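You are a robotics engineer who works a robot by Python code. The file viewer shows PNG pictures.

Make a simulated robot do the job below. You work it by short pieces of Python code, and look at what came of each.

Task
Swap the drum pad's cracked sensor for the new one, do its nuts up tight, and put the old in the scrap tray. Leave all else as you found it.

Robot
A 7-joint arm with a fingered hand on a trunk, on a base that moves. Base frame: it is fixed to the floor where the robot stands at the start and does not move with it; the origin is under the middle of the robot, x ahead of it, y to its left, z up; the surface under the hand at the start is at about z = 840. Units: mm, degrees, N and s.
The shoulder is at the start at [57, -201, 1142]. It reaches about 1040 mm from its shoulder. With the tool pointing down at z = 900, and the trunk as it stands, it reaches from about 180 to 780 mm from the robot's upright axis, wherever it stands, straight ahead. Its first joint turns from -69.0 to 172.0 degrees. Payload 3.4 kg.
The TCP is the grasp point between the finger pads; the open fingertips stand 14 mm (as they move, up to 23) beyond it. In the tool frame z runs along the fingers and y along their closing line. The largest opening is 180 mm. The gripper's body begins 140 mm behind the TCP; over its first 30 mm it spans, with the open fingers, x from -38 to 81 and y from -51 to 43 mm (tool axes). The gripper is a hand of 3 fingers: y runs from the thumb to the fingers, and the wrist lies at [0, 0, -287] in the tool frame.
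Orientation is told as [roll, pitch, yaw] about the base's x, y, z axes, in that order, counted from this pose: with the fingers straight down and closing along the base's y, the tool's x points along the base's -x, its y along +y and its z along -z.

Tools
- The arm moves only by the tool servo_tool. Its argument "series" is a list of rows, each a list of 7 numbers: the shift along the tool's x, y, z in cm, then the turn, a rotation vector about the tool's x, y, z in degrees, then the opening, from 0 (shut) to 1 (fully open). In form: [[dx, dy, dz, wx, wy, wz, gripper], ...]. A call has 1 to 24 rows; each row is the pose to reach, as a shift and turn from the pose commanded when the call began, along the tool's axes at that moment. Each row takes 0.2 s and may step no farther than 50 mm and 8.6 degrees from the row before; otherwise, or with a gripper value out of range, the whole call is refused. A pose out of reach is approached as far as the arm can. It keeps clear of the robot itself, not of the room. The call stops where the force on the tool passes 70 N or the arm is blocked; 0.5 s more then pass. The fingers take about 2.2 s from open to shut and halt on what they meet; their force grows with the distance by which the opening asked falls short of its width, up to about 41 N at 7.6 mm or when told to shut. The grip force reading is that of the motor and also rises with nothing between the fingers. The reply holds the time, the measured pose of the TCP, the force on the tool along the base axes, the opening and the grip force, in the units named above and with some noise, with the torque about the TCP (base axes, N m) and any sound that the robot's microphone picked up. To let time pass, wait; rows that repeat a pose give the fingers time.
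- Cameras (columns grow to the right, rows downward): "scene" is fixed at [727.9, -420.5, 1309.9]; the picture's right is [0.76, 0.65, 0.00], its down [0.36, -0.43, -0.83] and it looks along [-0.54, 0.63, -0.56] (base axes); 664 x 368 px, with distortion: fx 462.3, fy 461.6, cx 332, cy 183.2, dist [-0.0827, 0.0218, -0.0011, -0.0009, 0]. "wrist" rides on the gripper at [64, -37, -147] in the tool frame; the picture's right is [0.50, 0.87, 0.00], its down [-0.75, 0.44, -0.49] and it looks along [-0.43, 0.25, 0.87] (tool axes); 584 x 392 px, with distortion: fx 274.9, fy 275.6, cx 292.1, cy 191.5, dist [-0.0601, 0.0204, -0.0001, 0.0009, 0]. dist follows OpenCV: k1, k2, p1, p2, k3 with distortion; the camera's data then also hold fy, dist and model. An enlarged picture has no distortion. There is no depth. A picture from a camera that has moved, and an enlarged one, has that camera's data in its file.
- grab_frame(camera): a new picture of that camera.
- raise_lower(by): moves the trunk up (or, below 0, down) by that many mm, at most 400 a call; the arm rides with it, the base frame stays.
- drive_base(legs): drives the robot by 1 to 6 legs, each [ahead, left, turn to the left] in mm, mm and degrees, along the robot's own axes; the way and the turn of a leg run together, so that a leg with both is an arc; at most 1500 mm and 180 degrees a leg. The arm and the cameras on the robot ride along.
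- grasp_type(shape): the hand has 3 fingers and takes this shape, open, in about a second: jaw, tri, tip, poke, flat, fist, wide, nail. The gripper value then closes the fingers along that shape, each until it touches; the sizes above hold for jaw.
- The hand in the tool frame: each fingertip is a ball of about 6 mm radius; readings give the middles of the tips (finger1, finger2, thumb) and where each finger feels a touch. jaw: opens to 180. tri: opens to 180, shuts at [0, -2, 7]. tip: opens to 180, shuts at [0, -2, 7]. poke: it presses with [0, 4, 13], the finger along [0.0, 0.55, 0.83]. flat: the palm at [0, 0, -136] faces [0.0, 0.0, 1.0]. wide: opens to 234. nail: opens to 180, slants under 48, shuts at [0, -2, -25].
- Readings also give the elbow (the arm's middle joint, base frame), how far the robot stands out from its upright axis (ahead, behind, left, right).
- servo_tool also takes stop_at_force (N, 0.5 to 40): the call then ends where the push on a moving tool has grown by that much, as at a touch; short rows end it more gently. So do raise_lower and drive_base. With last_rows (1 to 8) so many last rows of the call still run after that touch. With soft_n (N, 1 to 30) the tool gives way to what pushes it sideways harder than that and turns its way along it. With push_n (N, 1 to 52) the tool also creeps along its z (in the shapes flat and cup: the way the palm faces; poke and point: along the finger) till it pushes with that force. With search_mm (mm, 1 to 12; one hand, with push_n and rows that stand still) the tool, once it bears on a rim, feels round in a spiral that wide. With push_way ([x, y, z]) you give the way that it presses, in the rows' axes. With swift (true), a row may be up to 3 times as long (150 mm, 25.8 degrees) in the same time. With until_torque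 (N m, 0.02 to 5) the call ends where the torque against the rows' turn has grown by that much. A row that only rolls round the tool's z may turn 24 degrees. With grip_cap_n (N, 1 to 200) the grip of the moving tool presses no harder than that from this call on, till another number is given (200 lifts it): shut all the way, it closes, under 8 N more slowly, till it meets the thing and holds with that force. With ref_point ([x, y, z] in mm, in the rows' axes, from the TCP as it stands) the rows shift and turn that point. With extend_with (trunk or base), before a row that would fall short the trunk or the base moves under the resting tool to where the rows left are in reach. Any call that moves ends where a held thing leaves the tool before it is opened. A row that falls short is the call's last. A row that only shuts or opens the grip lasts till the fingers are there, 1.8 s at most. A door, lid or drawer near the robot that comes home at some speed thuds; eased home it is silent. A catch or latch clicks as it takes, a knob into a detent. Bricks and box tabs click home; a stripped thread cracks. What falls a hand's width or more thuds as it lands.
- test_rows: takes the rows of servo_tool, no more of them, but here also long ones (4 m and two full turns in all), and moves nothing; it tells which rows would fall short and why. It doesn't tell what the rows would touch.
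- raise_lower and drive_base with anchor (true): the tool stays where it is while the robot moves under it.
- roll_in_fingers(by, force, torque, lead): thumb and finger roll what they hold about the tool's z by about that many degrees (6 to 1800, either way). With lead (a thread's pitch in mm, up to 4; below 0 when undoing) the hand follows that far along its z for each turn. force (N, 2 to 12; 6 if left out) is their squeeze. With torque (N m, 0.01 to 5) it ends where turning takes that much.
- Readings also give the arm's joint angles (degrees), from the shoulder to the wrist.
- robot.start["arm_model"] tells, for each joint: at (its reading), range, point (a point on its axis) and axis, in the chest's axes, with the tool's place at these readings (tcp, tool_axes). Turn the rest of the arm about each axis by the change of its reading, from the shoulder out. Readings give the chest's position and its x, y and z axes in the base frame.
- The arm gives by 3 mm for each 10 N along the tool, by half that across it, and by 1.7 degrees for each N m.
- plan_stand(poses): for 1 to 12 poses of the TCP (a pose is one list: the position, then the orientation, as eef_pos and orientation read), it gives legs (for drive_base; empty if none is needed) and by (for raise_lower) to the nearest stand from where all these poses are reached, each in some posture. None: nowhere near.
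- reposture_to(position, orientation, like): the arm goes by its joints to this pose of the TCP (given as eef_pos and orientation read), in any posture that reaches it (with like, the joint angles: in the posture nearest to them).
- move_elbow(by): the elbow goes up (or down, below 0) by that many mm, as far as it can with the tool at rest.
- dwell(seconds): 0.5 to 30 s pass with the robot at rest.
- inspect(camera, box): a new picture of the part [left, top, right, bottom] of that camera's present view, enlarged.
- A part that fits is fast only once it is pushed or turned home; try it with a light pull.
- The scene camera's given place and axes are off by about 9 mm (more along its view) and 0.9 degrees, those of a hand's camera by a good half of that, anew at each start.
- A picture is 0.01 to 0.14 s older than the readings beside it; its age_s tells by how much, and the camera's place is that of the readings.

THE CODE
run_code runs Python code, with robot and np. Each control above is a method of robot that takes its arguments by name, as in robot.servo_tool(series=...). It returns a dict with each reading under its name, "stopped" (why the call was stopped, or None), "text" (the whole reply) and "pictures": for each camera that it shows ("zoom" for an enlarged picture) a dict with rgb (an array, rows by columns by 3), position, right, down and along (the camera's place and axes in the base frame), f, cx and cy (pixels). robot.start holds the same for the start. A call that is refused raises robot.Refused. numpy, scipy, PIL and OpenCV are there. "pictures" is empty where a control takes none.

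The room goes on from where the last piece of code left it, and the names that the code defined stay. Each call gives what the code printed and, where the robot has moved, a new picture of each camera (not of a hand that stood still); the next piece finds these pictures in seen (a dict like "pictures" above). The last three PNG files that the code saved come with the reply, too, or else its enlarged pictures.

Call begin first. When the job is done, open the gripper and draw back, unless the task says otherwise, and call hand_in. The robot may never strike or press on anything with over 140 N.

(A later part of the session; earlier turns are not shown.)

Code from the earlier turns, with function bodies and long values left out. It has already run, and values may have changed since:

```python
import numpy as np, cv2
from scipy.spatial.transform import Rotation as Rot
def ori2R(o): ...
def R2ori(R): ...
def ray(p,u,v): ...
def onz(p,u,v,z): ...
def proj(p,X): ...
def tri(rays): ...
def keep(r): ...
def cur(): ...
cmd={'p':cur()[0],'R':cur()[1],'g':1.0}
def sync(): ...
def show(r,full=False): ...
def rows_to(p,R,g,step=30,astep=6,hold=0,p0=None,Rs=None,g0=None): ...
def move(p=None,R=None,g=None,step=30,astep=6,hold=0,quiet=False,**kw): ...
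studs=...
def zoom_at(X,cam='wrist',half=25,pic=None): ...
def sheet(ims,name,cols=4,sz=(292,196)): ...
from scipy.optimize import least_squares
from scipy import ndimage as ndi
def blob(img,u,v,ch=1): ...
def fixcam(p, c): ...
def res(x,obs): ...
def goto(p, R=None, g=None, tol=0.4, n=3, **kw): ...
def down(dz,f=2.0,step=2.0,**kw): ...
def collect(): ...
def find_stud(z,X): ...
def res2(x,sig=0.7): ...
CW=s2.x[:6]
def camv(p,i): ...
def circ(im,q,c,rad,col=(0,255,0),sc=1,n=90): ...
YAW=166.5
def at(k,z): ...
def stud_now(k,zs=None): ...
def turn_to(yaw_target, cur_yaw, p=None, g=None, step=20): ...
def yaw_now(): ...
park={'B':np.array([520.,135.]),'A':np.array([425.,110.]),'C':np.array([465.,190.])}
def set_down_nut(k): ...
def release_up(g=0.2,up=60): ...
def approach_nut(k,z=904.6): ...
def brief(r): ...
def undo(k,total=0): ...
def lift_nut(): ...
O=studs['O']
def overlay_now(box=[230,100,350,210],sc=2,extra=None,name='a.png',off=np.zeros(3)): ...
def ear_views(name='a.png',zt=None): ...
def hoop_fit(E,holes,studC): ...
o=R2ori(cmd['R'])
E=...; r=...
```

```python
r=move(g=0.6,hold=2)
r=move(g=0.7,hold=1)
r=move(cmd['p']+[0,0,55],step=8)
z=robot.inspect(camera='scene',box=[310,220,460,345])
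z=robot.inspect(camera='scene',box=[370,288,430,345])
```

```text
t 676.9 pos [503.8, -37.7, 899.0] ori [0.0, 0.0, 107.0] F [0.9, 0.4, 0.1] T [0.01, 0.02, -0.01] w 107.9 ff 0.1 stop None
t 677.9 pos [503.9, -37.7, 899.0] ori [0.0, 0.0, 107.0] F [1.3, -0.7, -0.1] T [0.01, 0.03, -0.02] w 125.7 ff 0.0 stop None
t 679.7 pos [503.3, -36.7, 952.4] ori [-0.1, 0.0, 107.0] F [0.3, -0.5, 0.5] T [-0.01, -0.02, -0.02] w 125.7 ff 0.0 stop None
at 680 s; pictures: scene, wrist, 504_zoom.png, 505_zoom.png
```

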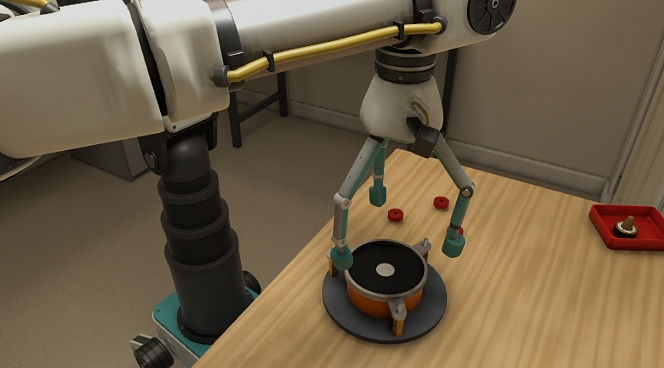

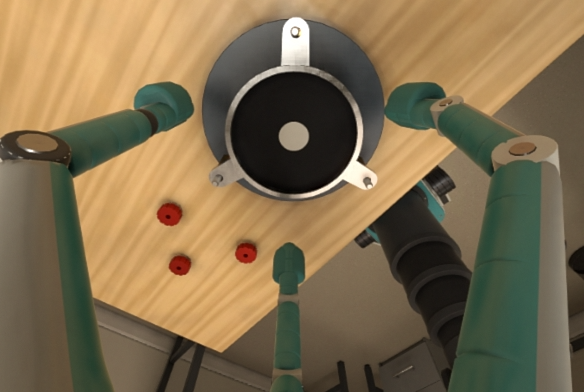

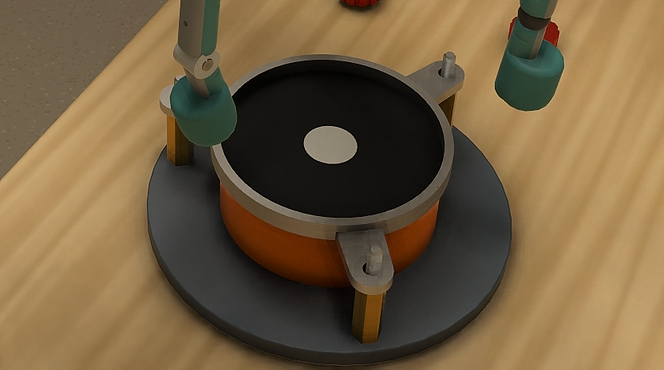

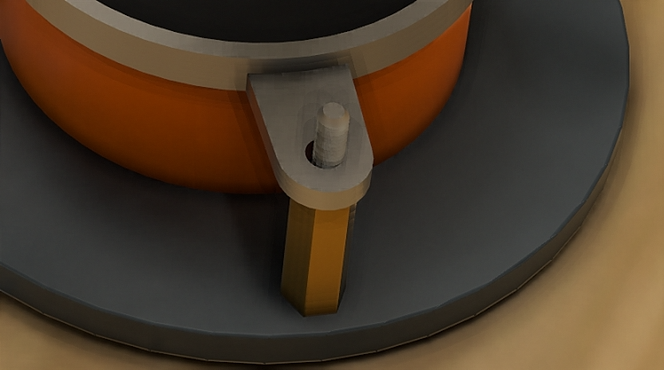

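```python
def nut_top_centre(z,X):
    # dark hole in the red top face
    im=z['rgb'].astype(float); u,v=proj(fixcam(z,CW),X)[0]
    red=(im[:,:,0]>1.9*im[:,:,1])&(im[:,:,0]>40)
    yy,xx=np.mgrid[:im.shape[0],:im.shape[1]]
    rr=np.hypot(xx-u,yy-v); val=np.median(im[:,:,0][(rr<60)&(rr>40)&red])
    top=red&(im[:,:,0]>0.75*val)
    lab,n=ndi.label(top); sizes=ndi.sum(top,lab,range(1,n+1)); top=lab==(1+np.argmax(sizes))
    hole=ndi.binary_fill_holes(top)&~top
    lab,n=ndi.label(hole); sizes=ndi.sum(hole,lab,range(1,n+1)); hole=lab==(1+np.argmax(sizes))
    yy,xx=np.nonzero(hole); return xx.mean(),yy.mean(),hole.sum()
def pick_nut(k):
    move([cmd['p'][0],cmd['p'][1],950],quiet=True)
    move([*park[k],950],[0,0,YAW],g=0.22,quiet=True)
    goto([*park[k],885],n=0,step=12)
    pic=robot.grab_frame(camera='wrist')['pictures']['wrist']
    X=np.r_[park[k],852.5]
    z=zoom_at(X,pic=fixcam(pic,CW),half=33)
    a,b,n=nut_top_centre(z,X); P=onz(fixcam(z,CW),a,b,852.5); print(a,b,n,P)
    assert np.linalg.norm(P-X)<6
    move([P[0],P[1],864],step=4)
    r=down(13,f=2.5,step=1.0)
    r=move(cmd['p']+[0,0,0.5],quiet=True)
    r=move(g=0.0,hold=4,grip_cap_n=6); print(r.get('touch'),r['fingertips'])
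    return r
r=pick_nut('B')
z=robot.inspect(camera='wrist',box=[230,120,350,210])
r=move(cmd['p']+[0,0,10],step=2); print(r.get('touch'))
z=robot.inspect(camera='wrist',box=[230,120,350,210])
```

```text
t 684.8 pos [520.9, 136.0, 884.6] ori [-0.2, -0.1, 166.4] F [-0.4, 0.1, 0.4] T [-0.02, -0.03, -0.02] w 40.3 ff 0.1 stop None
289.51590457256464 194.32107355864812 2012 [520.45260258 135.39813451 852.5       ]
t 686.4 pos [518.6, 133.9, 863.8] ori [-0.2, -0.1, 166.4] F [-0.5, 0.0, -0.3] T [-0.01, -0.01, -0.03] w 40.3 ff 0.1 stop None
STOPPED: stopped in row 13: the force on the tool changed by as much as was asked; the commanded pose now lies on the row's line, as far along as the tool got
t 689.5 pos [521.1, 134.4, 855.1] ori [-0.2, -0.1, 166.4] F [-0.3, 0.5, 0.7] T [0.02, -0.04, 0.0] w 40.8 ff 0.0 stop stopped in row 13: the force on the tool changed by as much as was asked; the commanded pose now lies on the row's line, as far along as the tool got
t 691.5 pos [520.7, 135.8, 854.6] ori [-0.2, -0.1, 166.4] F [0.6, -0.4, -0.7] T [0.0, -0.02, -0.01] w 23.7 ff 5.9 stop None
[[10.8, 7.0, 6.4], [-10.4, 6.1, 6.7], [0.1, -12.2, 7.2]] [[15.2, 9.6, 6.7], [-14.3, 8.8, 6.9], [-0.6, -16.1, 6.0]]
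t 693.1 pos [519.6, 134.9, 865.2] ori [-0.2, -0.1, 166.4] F [0.0, 0.2, 0.4] T [0.01, 0.0, 0.03] w 23.7 ff 5.7 stop None
[[11.2, 6.9, 6.4], [-11.0, 5.7, 6.7], [0.3, -12.7, 6.2]]
at 693 s; pictures: scene, wrist, 511_zoom.png, 516_zoom.png, 518_zoom.png
```

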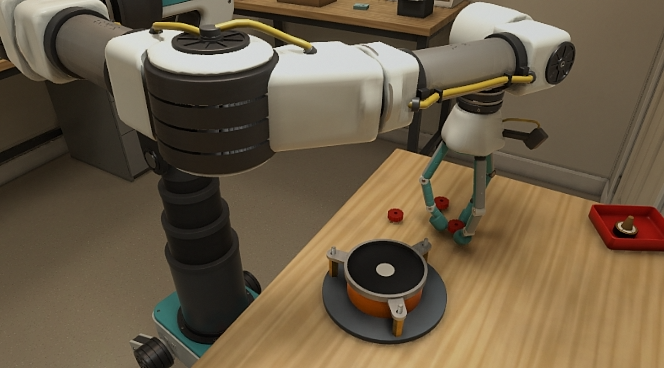

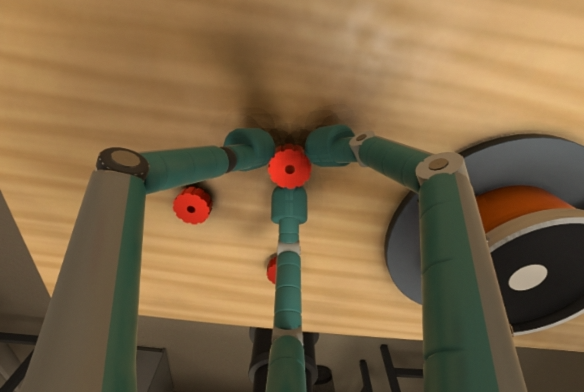

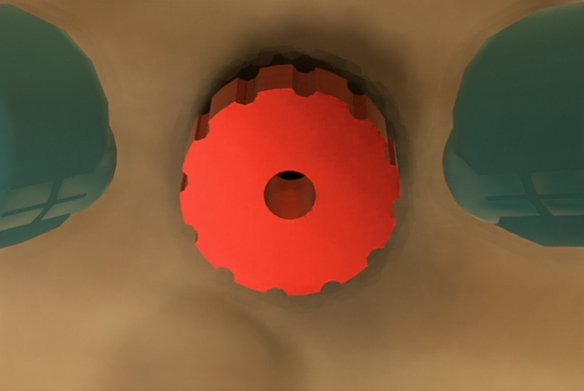

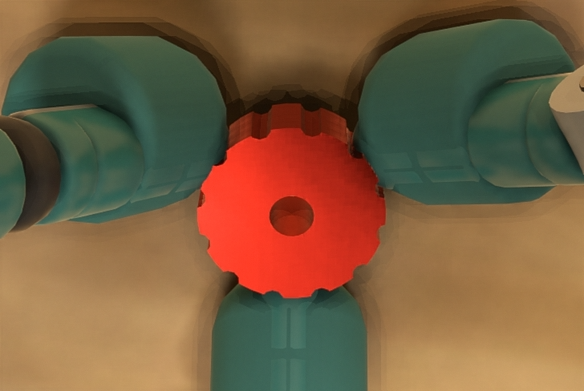

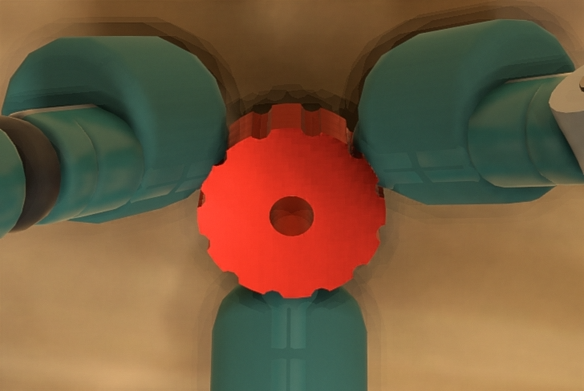

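```python
def hover_nut(k,yaw=YAW):
    move([cmd['p'][0],cmd['p'][1],950],step=10,quiet=True)
    move(at(k,950),[0,0,yaw],step=15,quiet=True)
    goto(at(k,932),step=6,n=1)
    r=move(at(k,920),step=2,stop_at_force=2.5)
def nut_views(k,name='a.png'):
    pic=robot.grab_frame(camera='wrist')['pictures']['wrist']; out={}; ims=[]
    p=cur()[0]
    for j in 'ABC':
        X=studs[j] if j!=k else p+[0,0,-3.5]
        out[j]=zoom_at(X,pic=fixcam(pic,CW),half=24)
        im=out[j]['rgb'].copy(); u,v=proj(fixcam(out[j],CW),X)[0]
        cv2.drawMarker(im,(int(round(u)),int(round(v))),(0,255,0),cv2.MARKER_CROSS,14,1); print(j,round(u,1),round(v,1))
        ims.append(im)
    uv={'A':(334,248),'B':(427,241),'C':(401,305)}[k]
    z=robot.inspect(camera='scene',box=[uv[0]-20,uv[1]-26,uv[0]+20,uv[1]+12])['pictures']['zoom']
    ims.append(z['rgb'][:,56:608])
    sheet(ims,name,cols=2,sz=(584,392)); return out
hover_nut('B')
V=nut_views('B')
```

```text
t 699.1 pos [519.6, 36.0, 930.6] ori [-0.2, 0.2, 166.5] F [0.4, 0.3, -0.6] T [0.03, -0.02, 0.01] w 22.9 ff 6.2 stop None
t 700.8 pos [517.7, 34.5, 922.1] ori [-0.1, 0.2, 166.4] F [-0.5, -1.5, -0.2] T [-0.02, -0.02, 0.03] w 23.4 ff 6.1 stop None
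A 289.7 191.2
B 291.5 193.2
C 288.0 194.1
at 701 s; pictures: scene, wrist, a.png
```

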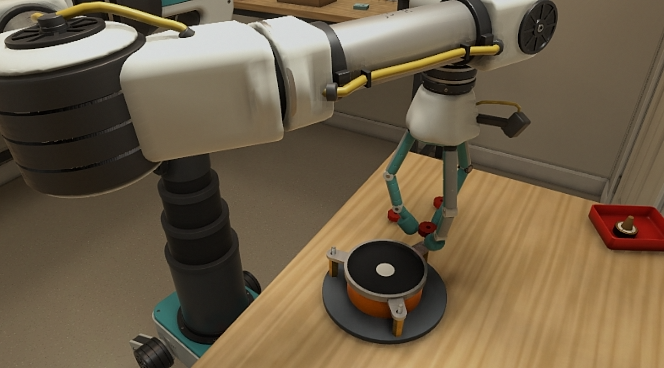

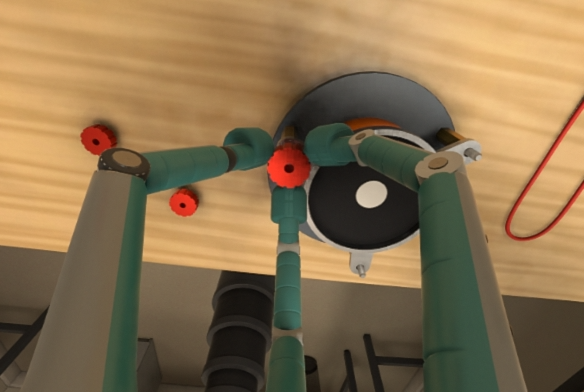

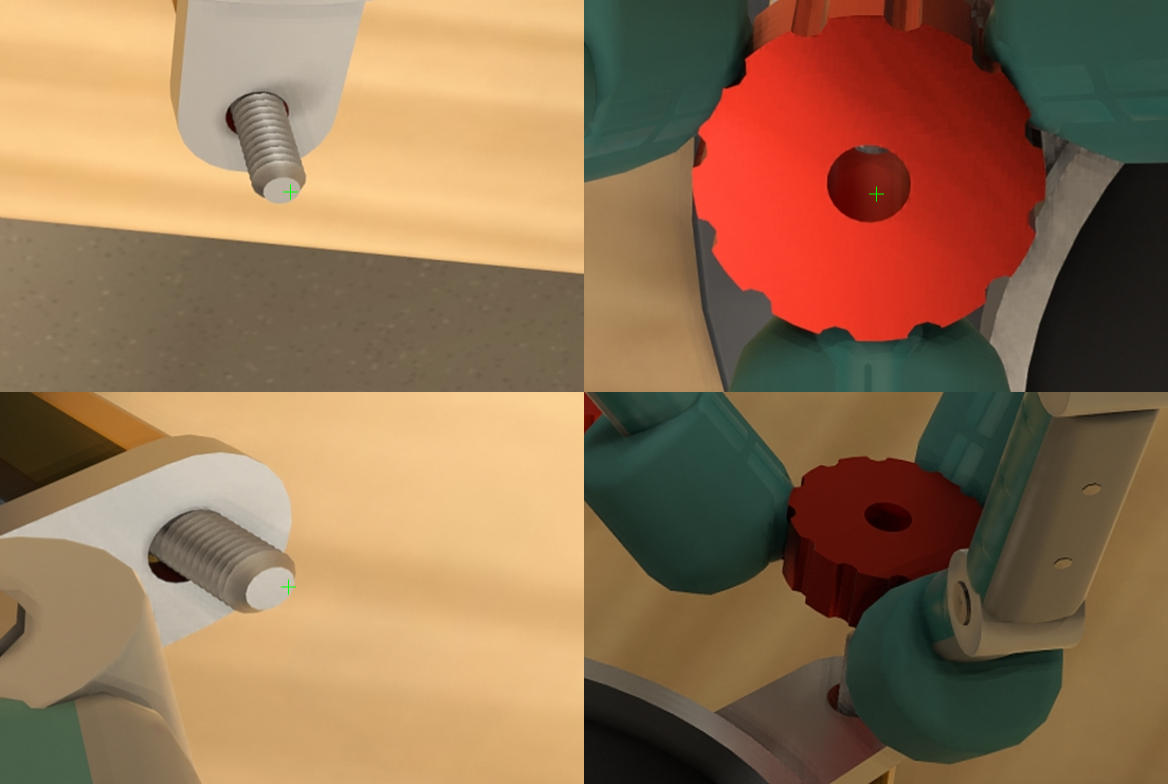

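```python
def nut_offset(k,V,pts,hole,width):
    def f(x):
        out=[]
        for j,uv in pts.items():
            o,d=ray(fixcam(V[j],CW),*uv); out+=list((np.eye(3)-np.outer(d,d))@(studs[j]-o-x)/0.2)
        return np.r_[out,x/1.5]
    s=least_squares(f,np.zeros(3)); x=s.x
    q=fixcam(V[k],CW); o,d=ray(q,*hole)
    depth=q['f']*NUTD/width
    P=o+x+d*depth/(d@q['along'])
    print('cam off',x.round(2),'res',(s.fun[:-3]*0.2).round(2),'nut top',P.round(2),'rel TCP',(P-x-cur()[0]).round(2),'need',(studs[k]-P)[:2].round(2))
    return (studs[k]-P)[:2],P
NUTD=26.0
e,P=nut_offset('B',V,{'A':(281,190),'C':(269,196)},(285,184),353)
```

```text
cam off [ 0.79 -0.57  0.84] res [ 0.01  0.1  -0.08  0.   -0.11  0.09] nut top [518.76  34.52 918.76] rel TCP [ 0.27  0.59 -4.18] need [-0.04  0.46]
at 701 s; pictures: none, as the robot has not moved
```

```python
sync()
r=move(cmd['p']+[0,0.4,-16],step=0.7,stop_at_force=2.0); print(r['text'])
V=nut_views('B')
```

```text
STOPPED: stopped in row 21: the force on the tool changed by as much as was asked; the commanded pose now lies on the row's line, as far along as the tool got
t 705.4 pos [518.7, 33.6, 910.3] ori [-0.2, 0.2, 166.5] F [-1.0, 0.6, -0.8] T [-0.01, 0.04, 0.02] w 24.2 ff 5.8 stop stopped in row 21: the force on the tool changed by as much as was asked; the commanded pose now lies on the row's line, as far along as the tool got
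time: 705.4
eef_pos: [518.7, 33.6, 910.3]
orientation: [-0.2, 0.2, 166.5]
ft_force: [-1.0, 0.6, -0.8]
ft_torque: [-0.01, 0.04, 0.02]
gripper_width: 24.2
finger_force: 5.8
shape: tip
fingertips: [[14.8, 8.9, 6.7], [-14.7, 7.8, 7.7], [-0.4, -15.8, 6.0]]
touch: [[11.4, 7.3, 6.5], [-10.9, 6.3, 6.6], [0.4, -12.0, 6.4]]
joint angles: [96.0, 21.3, -88.6, 89.7, -89.4, 91.8, -7.4]
elbow: [421.0, -306.2, 1187.7]
joints allow a turn about the tool's z of: [180.0, -160.0]
trunk travel left (down, up): [-287.0, 255.0]
robot x, y, heading: [-2.7, -1.4, 0.6]
stands out: [627.0, 256.0, 238.0, 381.0]
chest position: [30.1, -2.7, 1178.8]
chest axes: [[0.9961, 0.0114, -0.0877], [-0.0112, 0.9999, 0.0024], [0.0877, -0.0014, 0.9961]]
stopped in row 21: the force on the tool changed by as much as was asked; the commanded pose now lies on the row's line, as far along as the tool got
A 291.2 193.0
B 292.9 192.6
C 290.6 200.0
at 705 s; pictures: scene, wrist, a.png
```

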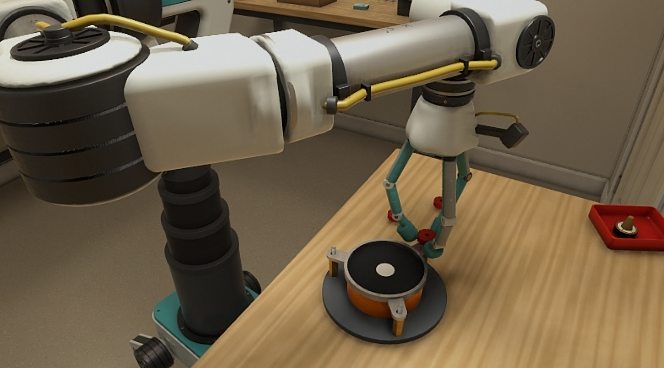

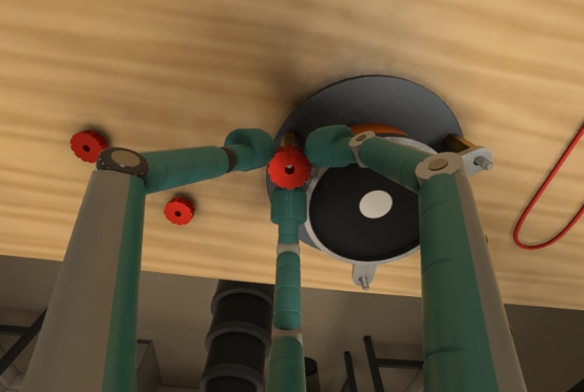

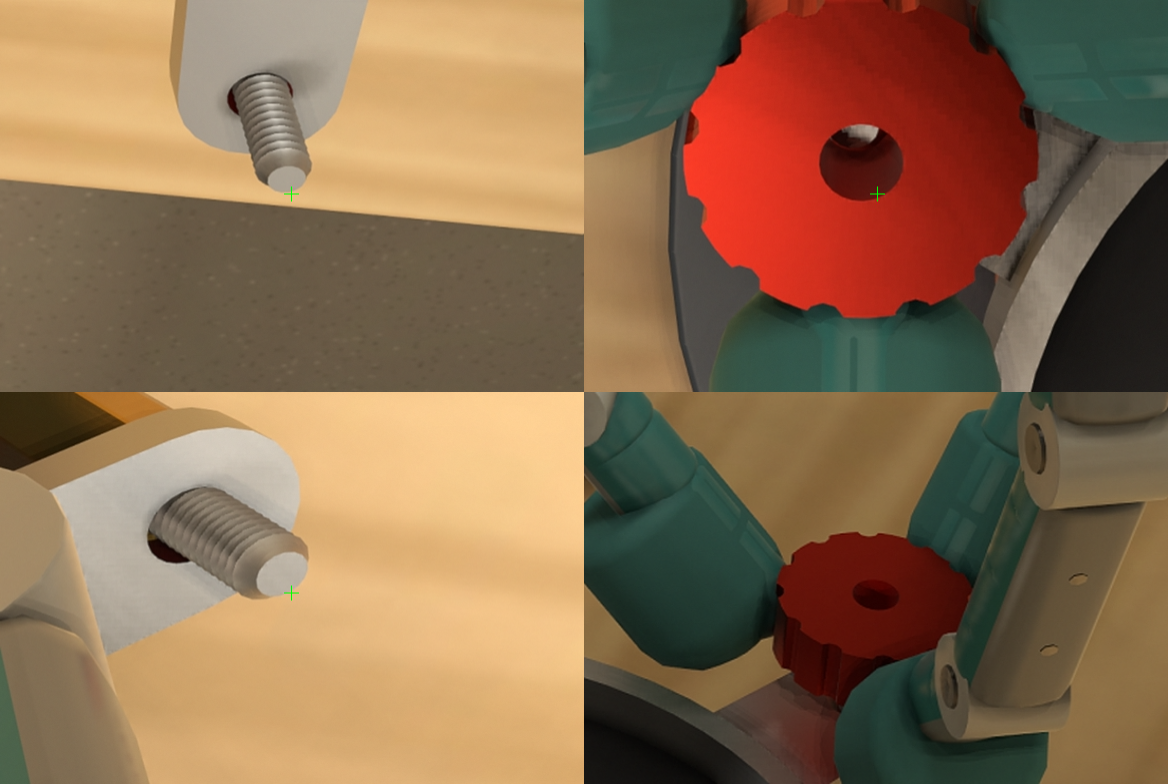

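```python
r=down(5,f=3,step=0.5)
r=keep(robot.dwell(seconds=0.6)); print(r['eef_pos'],r['mean force'])
def twist(deg,step=10,lead=1.0,g=0.0,**kw):
    n=int(np.ceil(abs(deg)/step))
    rows=[[0,0,float(lead*deg*(i+1)/n/3600),0,0,float(deg*(i+1)/n),g] for i in range(n)]
    y0=yaw_now()
    r=keep(robot.servo_tool(series=rows,**kw)); cmd['g']=g; sync()
    print('turned',round(y0-yaw_now(),1),end=' '); show(r); return r
z0=robot.inspect(camera='scene',box=[400,222,452,262])
r=twist(120,until_torque=0.12,push_n=3)
r=keep(robot.dwell(seconds=0.6)); print(r['text'])
z=robot.inspect(camera='scene',box=[400,222,452,262])
z=robot.inspect(camera='wrist',box=[230,120,350,210])
```

```text
t 707.7 pos [519.2, 35.0, 906.0] ori [-0.2, 0.2, 166.4] F [-0.3, 1.5, 2.2] T [0.01, 0.01, 0.0] w 24.4 ff 5.8 stop None
[519.0, 34.8, 905.8] [0.34, 1.78, 1.84]
turned 120.0 t 711.4 pos [518.9, 35.0, 906.0] ori [-0.1, -0.1, 46.4] F [0.2, 0.5, 2.3] T [-0.01, -0.01, 0.02] w 24.1 ff 5.7 stop None
time: 712.0
eef_pos: [519.0, 35.2, 905.8]
orientation: [-0.1, 0.1, 46.4]
ft_force: [1.0, 0.1, 2.3]
mean force: [-0.06, 0.08, 2.45]
ft_torque: [0.03, 0.01, 0.0]
gripper_width: 25.0
finger_force: 5.7
shape: tip
fingertips: [[15.1, 8.5, 6.9], [-13.6, 8.5, 6.0], [-0.5, -17.4, 5.7]]
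touch: [[11.1, 7.1, 5.9], [-11.5, 6.3, 5.7], [0.5, -12.5, 5.6]]
joint angles: [94.9, 21.1, -87.9, 89.5, -90.2, 92.3, 112.6]
elbow: [421.7, -303.3, 1183.3]
trunk travel left (down, up): [-287.0, 255.0]
robot x, y, heading: [-2.7, -1.4, 0.6]
stands out: [628.0, 256.0, 238.0, 381.0]
chest position: [30.1, -2.9, 1178.8]
chest axes: [[0.9961, 0.0114, -0.0876], [-0.0112, 0.9999, 0.0025], [0.0876, -0.0015, 0.9962]]
at 712 s; pictures: scene, wrist, 540_zoom.png, 543_zoom.png, 544_zoom.png
```

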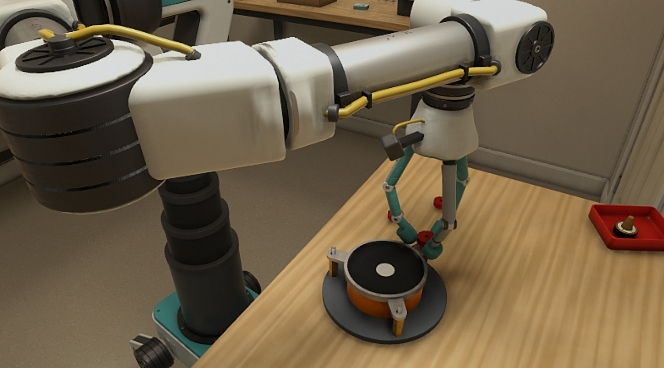

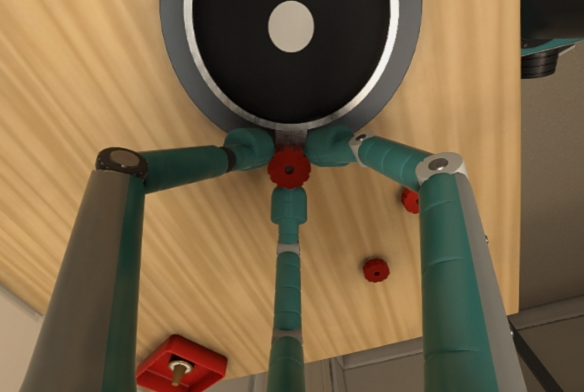

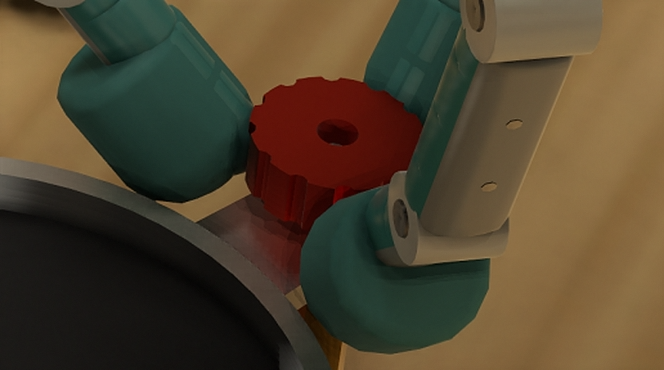

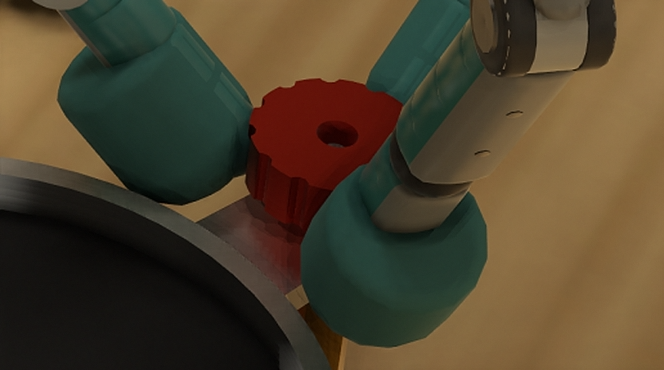

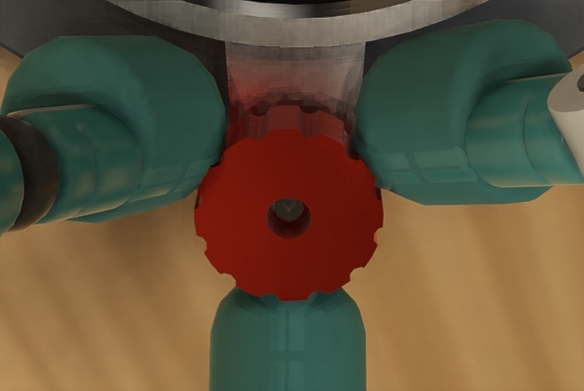

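```python
r=move(g=0.19,hold=2,quiet=True)
r=move(cmd['p']+[0,0,1.5],quiet=True)
turn_to(YAW,yaw_now())
goto(at('B',907.4),[0,0,YAW],n=1)
r=keep(robot.roll_in_fingers(by=720,force=6,lead=1.0,torque=0.08)); sync(); print(r['text'])
cmd['g']=0.19
turn_to(YAW,yaw_now())
z=robot.inspect(camera='scene',box=[400,222,452,262])
z=robot.inspect(camera='wrist',box=[230,120,350,210])
```

```text
t 717.7 pos [521.2, 34.4, 906.4] ori [0.1, 0.2, 166.6] F [0.6, 0.8, -0.9] T [-0.03, -0.01, -0.01] w 35.6 ff 0.0 stop None
time: 769.1
eef_pos: [517.8, 35.0, 907.8]
orientation: [0.0, 0.2, 166.3]
ft_force: [0.2, -0.2, 0.9]
mean force: [-0.41, 0.31, 0.14]
ft_torque: [0.01, 0.04, 0.01]
gripper_width: 31.8
finger_force: 0.0
shape: tip
fingertips: [[19.1, 11.1, 6.6], [-19.0, 11.0, 7.8], [0.2, -22.9, 7.3]]
joint angles: [91.1, 20.8, -82.3, 89.7, -93.9, 96.5, -7.3]
elbow: [418.2, -305.4, 1155.4]
trunk travel left (down, up): [-287.0, 255.0]
robot x, y, heading: [-2.6, -1.4, 0.6]
stands out: [628.0, 256.0, 238.0, 383.0]
chest position: [30.2, -3.0, 1178.8]
chest axes: [[0.9961, 0.0114, -0.0877], [-0.0112, 0.9999, 0.0026], [0.0877, -0.0016, 0.9961]]
fingers rolled: 720.0
strokes: 6
at 770 s; pictures: scene, wrist, 553_zoom.png, 554_zoom.png
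```

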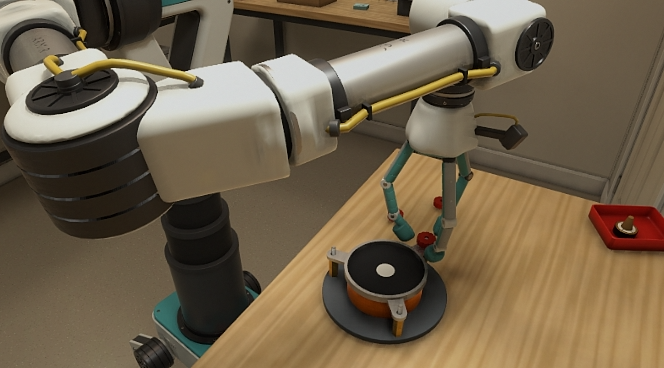

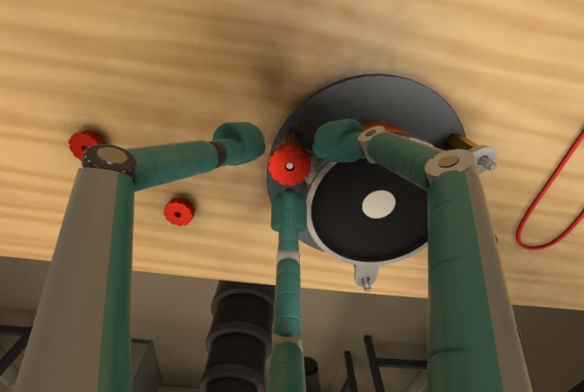

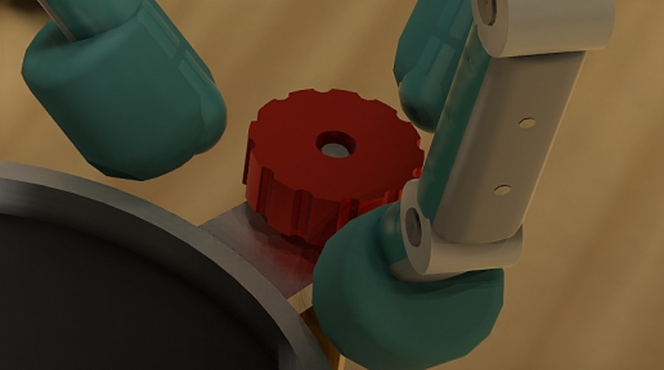

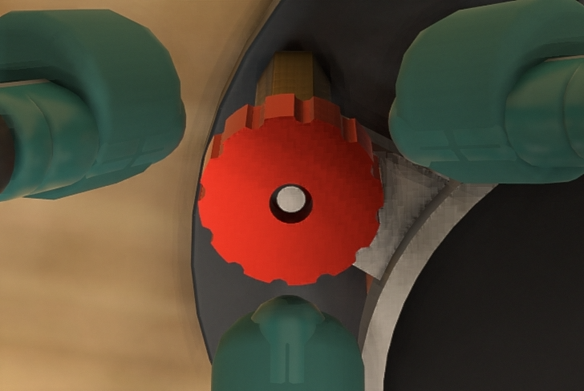

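```python
r=move(cmd['p']+[0,0,20],g=0.22,step=5,quiet=True)
r=pick_nut('A')
assert 20<r['gripper_width']<27
r=move(cmd['p']+[0,0,10],step=2); print(r.get('touch'))
hover_nut('A',yaw=YAW+60)
V=nut_views('A')
```

```text
t 774.7 pos [425.4, 109.6, 885.2] ori [-0.1, 0.2, 166.8] F [-0.3, 0.9, 0.3] T [0.01, 0.01, 0.0] w 40.7 ff 0.0 stop None
268.2419272168119 195.74013326499232 1951 [424.25446351 112.73551142 852.5       ]
t 776.4 pos [423.9, 113.2, 862.0] ori [-0.1, 0.2, 166.8] F [-0.2, -0.8, -0.2] T [-0.03, -0.03, -0.01] w 40.7 ff 0.1 stop None
STOPPED: stopped in row 13: the force on the tool changed by as much as was asked; the commanded pose now lies on the row's line, as far along as the tool got
t 779.5 pos [423.6, 112.5, 853.9] ori [0.0, 0.2, 166.8] F [-1.3, 0.4, 0.9] T [-0.01, -0.01, -0.03] w 40.0 ff 0.1 stop stopped in row 13: the force on the tool changed by as much as was asked; the commanded pose now lies on the row's line, as far along as the tool got
t 781.8 pos [423.5, 112.7, 853.6] ori [-0.1, 0.2, 166.8] F [0.2, -0.2, 0.2] T [0.0, -0.02, 0.01] w 22.0 ff 6.2 stop None
[[12.1, 5.9, 7.1], [-9.7, 5.0, 6.4], [-0.3, -12.6, 7.1]] [[15.0, 9.0, 7.2], [-12.6, 7.9, 7.3], [0.3, -16.7, 5.9]]
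t 783.2 pos [423.9, 112.1, 864.2] ori [-0.1, 0.2, 166.8] F [-0.3, 0.0, -0.5] T [0.03, 0.0, 0.0] w 22.0 ff 6.2 stop None
[[11.7, 5.5, 7.1], [-10.5, 6.0, 6.6], [0.4, -12.6, 6.6]]
t 790.3 pos [430.0, -58.5, 931.0] ori [-0.1, -0.1, -133.4] F [-0.2, -0.3, -0.5] T [0.03, -0.03, 0.0] w 22.3 ff 6.2 stop None
t 791.9 pos [430.7, -57.5, 919.1] ori [-0.1, -0.2, -133.5] F [0.4, -1.4, -0.2] T [0.01, 0.0, -0.01] w 22.7 ff 6.3 stop None
A 291.8 197.2
B 301.5 -478.6
C 290.0 198.0
at 792 s; pictures: scene, wrist, a.png
```

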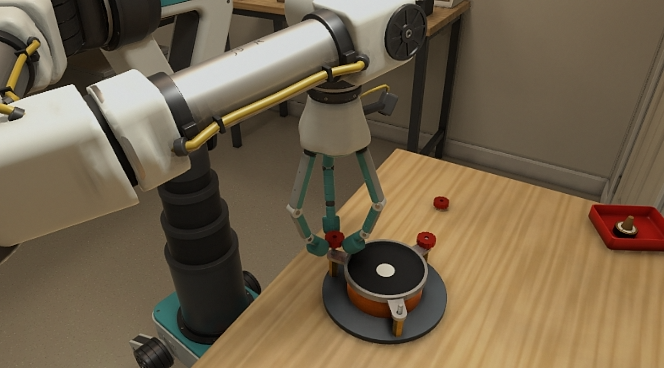

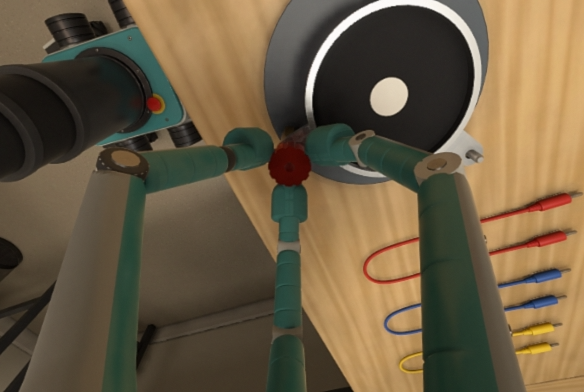

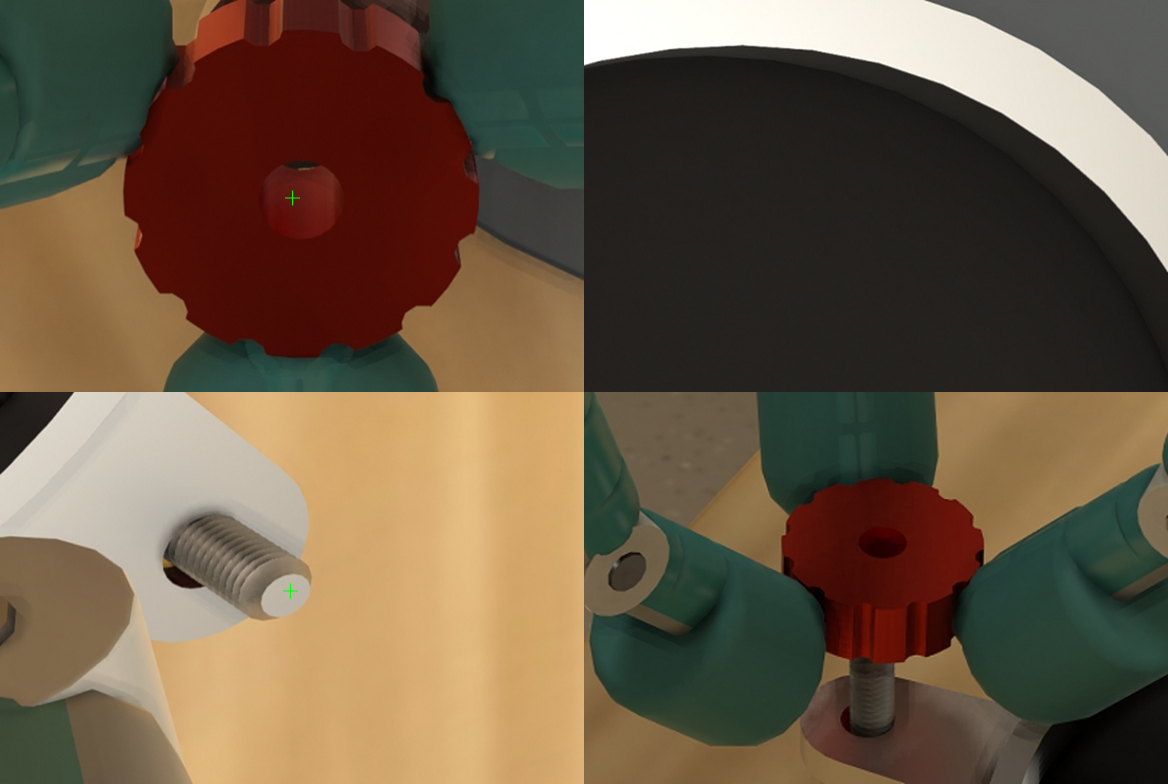

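```python
e,P=nut_offset('A',V,{'C':(286,203)},(302,200),355)
```

```text
cam off [ 0.3   0.38 -0.03] res [ 0.01  0.01 -0.  ] nut top [431.72 -57.33 915.97] rel TCP [ 0.73 -0.21 -3.1 ] need [-0.97 -0.57]
at 792 s; pictures: none, as the robot has not moved
```

```python
sync()
r=move(cmd['p']+[e[0],e[1],-1.0],step=0.7,stop_at_force=2.5)
V=nut_views('A')
```

```text
t 792.9 pos [430.2, -57.9, 920.1] ori [-0.1, -0.1, -133.5] F [-0.1, 0.6, 0.1] T [-0.03, 0.04, -0.01] w 22.7 ff 5.7 stop None
A 294.0 196.9
B 300.7 -487.0
C 289.9 201.1
at 793 s; pictures: scene, wrist, a.png
```

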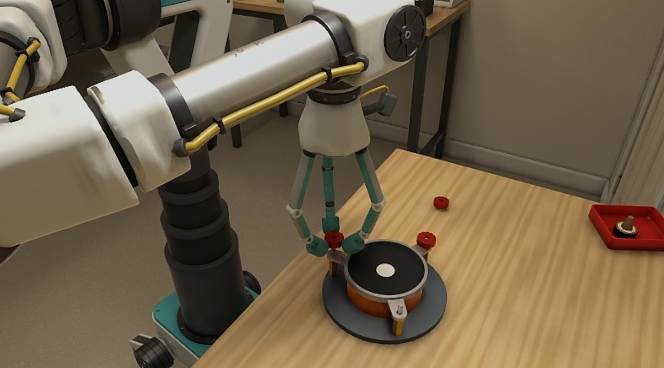

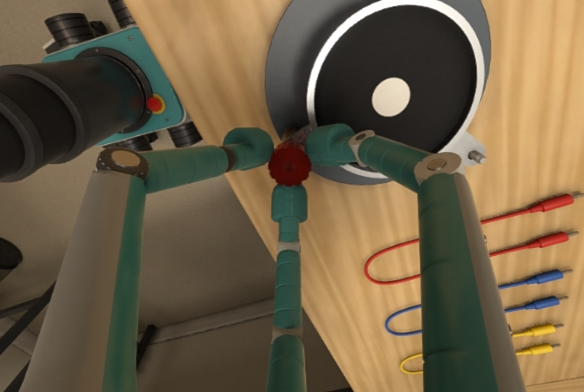

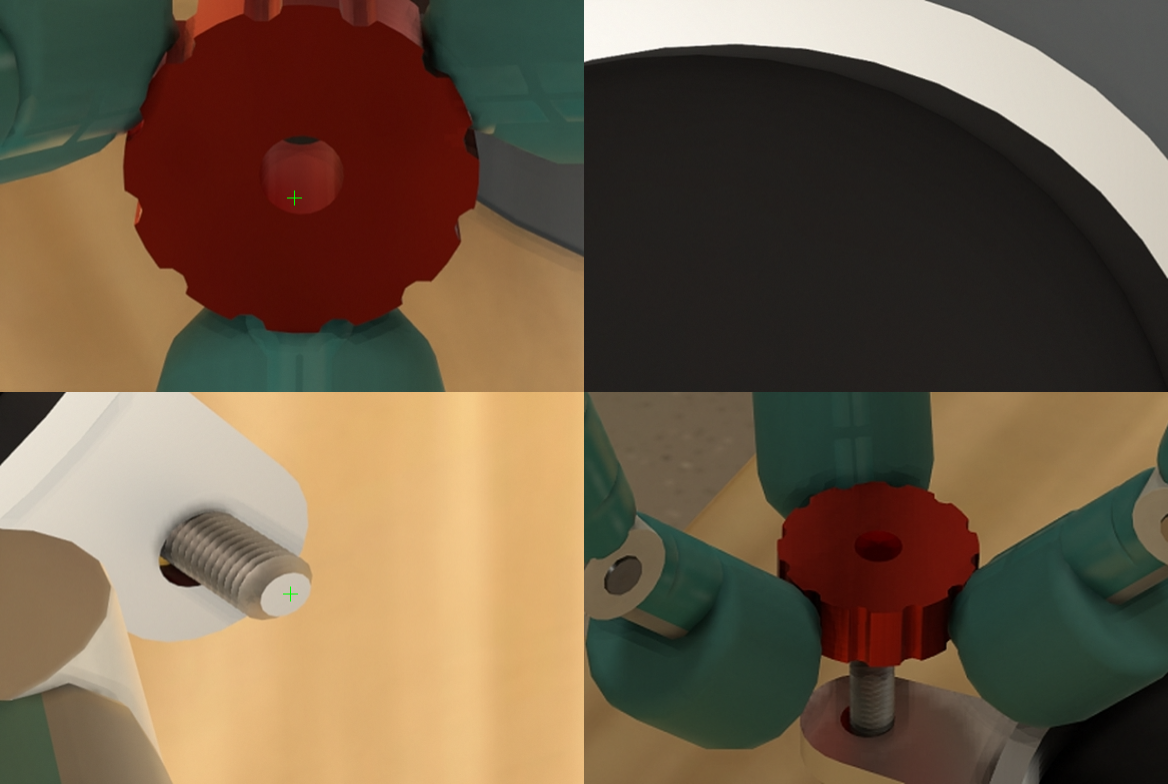

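```python
e,P=nut_offset('A',V,{'C':(286,203)},(302,175),355)
r=move(cmd['p']+[e[0]*0.5,e[1]*0.5,-2],step=0.7,stop_at_force=3)
if not r['stopped']: r=down(12,f=3,step=0.6)
r=keep(robot.dwell(seconds=0.6)); print(r['eef_pos'],r['mean force'])
V=nut_views('A')
```

```text
cam off [0.25 0.15 0.07] res [0. 0. 0.] nut top [431.13 -57.26 914.28] rel TCP [ 0.68  0.49 -5.89] need [-0.37 -0.64]
t 794.0 pos [430.1, -58.6, 917.8] ori [-0.1, -0.1, -133.5] F [-0.3, 0.2, 0.3] T [-0.01, 0.0, 0.02] w 22.7 ff 6.0 stop None
t 798.2 pos [429.5, -59.7, 906.2] ori [0.0, -0.1, -133.5] F [2.2, -0.9, 2.4] T [-0.03, -0.06, -0.02] w 21.9 ff 6.4 stop None
[429.5, -59.5, 906.0] [2.16, -1.08, 2.89]
A 291.6 193.3
B 302.9 -576.5
C 288.3 194.3
at 799 s; pictures: scene, wrist, a.png
```

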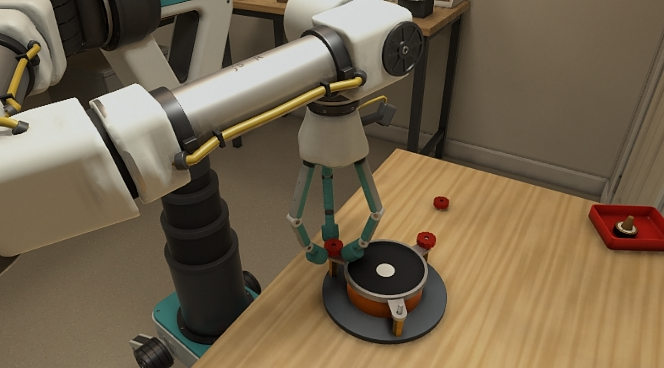

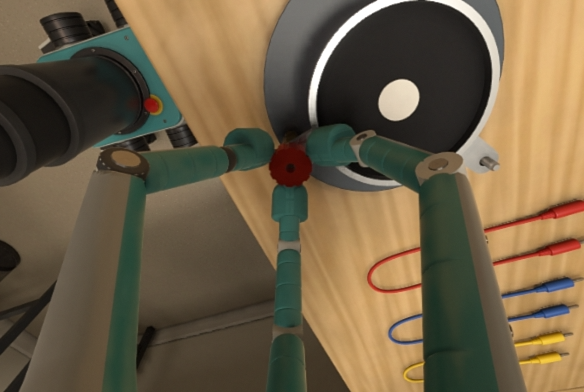

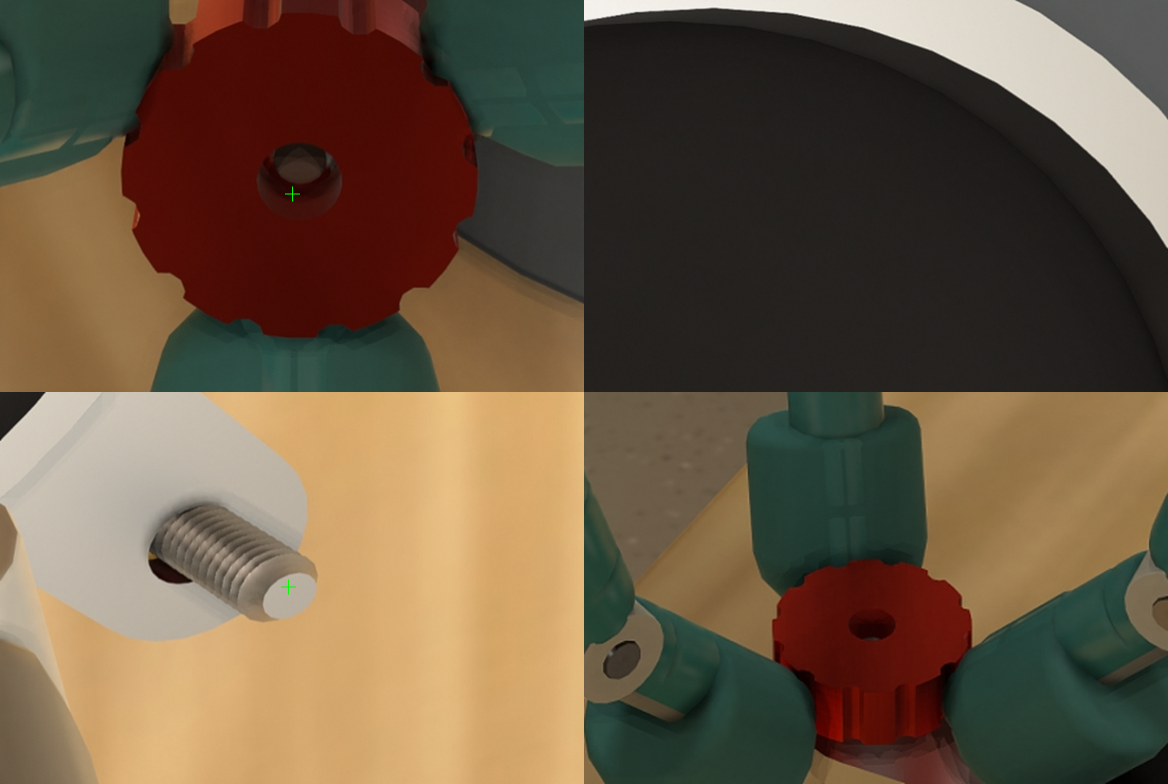

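```python
def start_and_run(k,box,first=180,by=660):
    z0=robot.inspect(camera='scene',box=box)['pictures']['zoom']
    r=twist(first,until_torque=0.12,push_n=3)
    r=move(g=0.19,hold=2,quiet=True)
    r=move(cmd['p']+[0,0,1.5],quiet=True)
    turn_to(YAW,yaw_now())
    goto(at(k,907.0),[0,0,YAW],n=1)
    r=keep(robot.roll_in_fingers(by=by,force=6,lead=1.0,torque=0.08)); sync(); brief(r)
    cmd['g']=0.19
    turn_to(YAW,yaw_now())
    z=robot.inspect(camera='scene',box=box)
    z=robot.inspect(camera='wrist',box=[230,120,350,210])
sync()
r=move(cmd['p']+[0.8,0.0,-0.3])
start_and_run('A',[308,228,360,268])
```

```text
t 799.2 pos [429.7, -59.6, 906.0] ori [0.0, -0.2, -133.5] F [1.6, -0.7, 2.0] T [-0.02, 0.04, -0.04] w 22.0 ff 6.1 stop None
turned 180.3 t 803.4 pos [429.4, -57.2, 905.2] ori [0.1, 0.1, 46.2] F [1.2, 3.1, 2.5] T [0.01, -0.05, 0.06] w 24.0 ff 5.8 stop None
t 809.4 pos [431.3, -57.4, 907.6] ori [-0.3, 0.1, 166.5] F [-0.2, -0.7, 1.0] T [0.02, 0.02, 0.0] w 33.5 ff 0.0 stop None
848.6 [431.7, -56.8, 905.8] [-0.4, -0.7, 46.1] [0.2, -0.7, 0.1] 29.7 ['fingers rolled: 660.0', 'strokes: 5'] None
at 851 s; pictures: scene, wrist, 595_zoom.png, 604_zoom.png, 605_zoom.png
```

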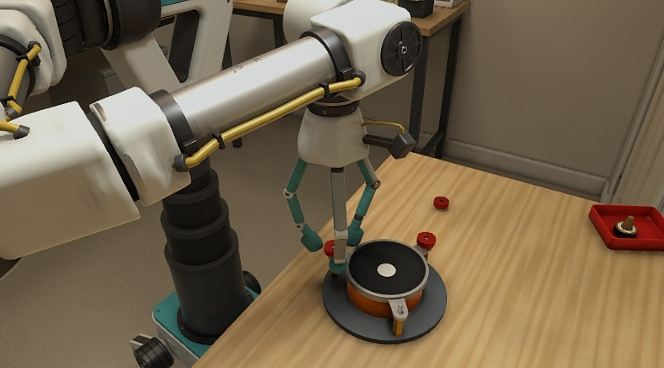

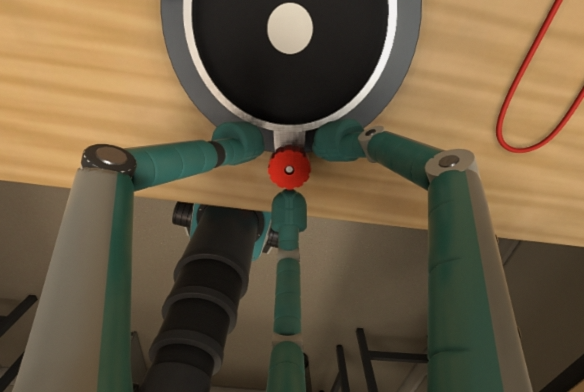

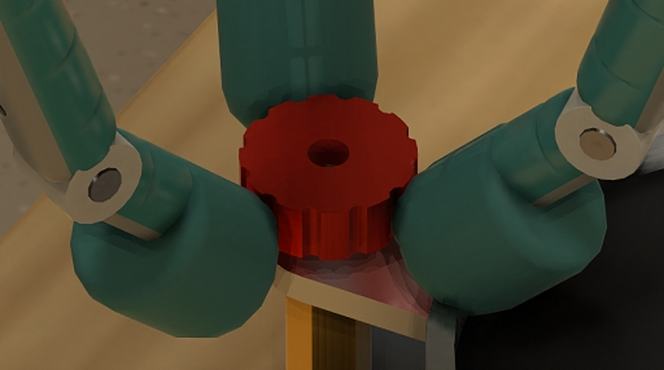

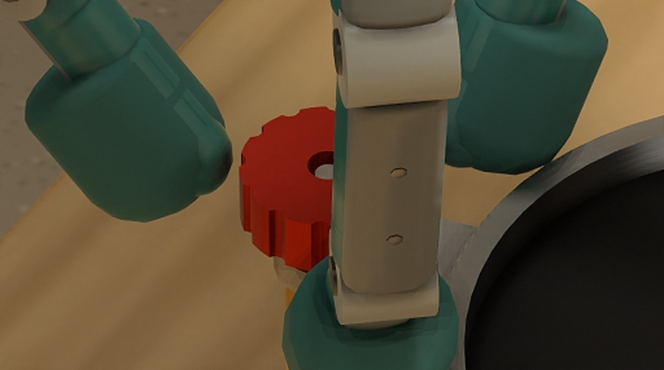

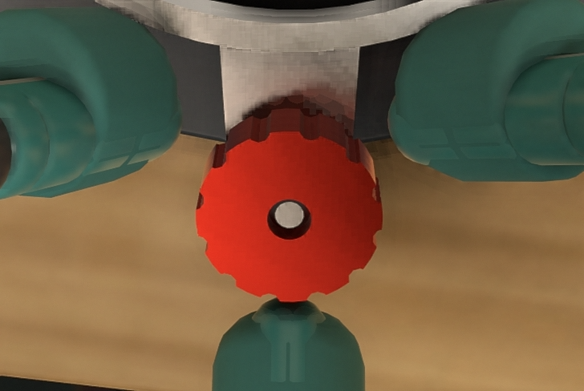

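```python
r=move(cmd['p']+[0,0,20],g=0.22,step=5,quiet=True)
r=pick_nut('C')
assert 20<r['gripper_width']<27
r=move(cmd['p']+[0,0,10],step=2); print(r.get('touch'))
hover_nut('C',yaw=YAW)
V=nut_views('C')
```

```text
t 856.8 pos [464.6, 188.9, 884.8] ori [-0.1, 0.2, 166.5] F [0.6, 0.4, 0.1] T [0.02, -0.03, 0.0] w 39.1 ff 0.0 stop None
287.7685950413223 176.01312591152163 2057 [467.16213009 191.27806538 852.5       ]
t 858.4 pos [466.4, 192.9, 862.3] ori [-0.1, 0.3, 166.5] F [-0.7, -0.3, 0.0] T [-0.03, 0.0, 0.03] w 39.1 ff 0.1 stop None
STOPPED: stopped in row 12: the force on the tool changed by as much as was asked; the commanded pose now lies on the row's line, as far along as the tool got
t 861.2 pos [466.9, 191.4, 854.7] ori [-0.1, 0.2, 166.5] F [0.2, 0.4, 0.8] T [0.02, 0.0, -0.01] w 39.4 ff 0.1 stop stopped in row 12: the force on the tool changed by as much as was asked; the commanded pose now lies on the row's line, as far along as the tool got
t 863.5 pos [467.2, 191.3, 855.1] ori [-0.1, 0.3, 166.4] F [0.1, -1.3, -1.0] T [-0.02, 0.02, -0.03] w 21.6 ff 6.6 stop None
[[10.8, 5.9, 7.3], [-11.6, 7.0, 6.7], [0.2, -10.3, 7.2]] [[14.4, 8.4, 7.1], [-15.2, 9.6, 7.7], [0.8, -15.4, 6.9]]
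t 865.0 pos [465.8, 191.5, 865.0] ori [-0.1, 0.3, 166.5] F [0.2, -0.2, 0.3] T [0.01, -0.02, 0.04] w 21.6 ff 6.1 stop None
[[11.3, 5.8, 6.9], [-11.9, 6.4, 6.8], [0.1, -11.2, 7.9]]
t 873.5 pos [554.2, -86.4, 932.6] ori [0.1, -0.2, 166.4] F [0.2, 0.2, -0.8] T [-0.01, -0.01, 0.02] w 20.8 ff 5.9 stop None
t 875.4 pos [554.2, -86.5, 920.1] ori [0.1, -0.2, 166.4] F [-0.6, -0.5, -0.5] T [-0.01, -0.01, 0.02] w 21.4 ff 6.1 stop None
A 293.0 192.4
B 295.2 194.8
C 291.8 199.2
at 875 s; pictures: scene, wrist, a.png
```

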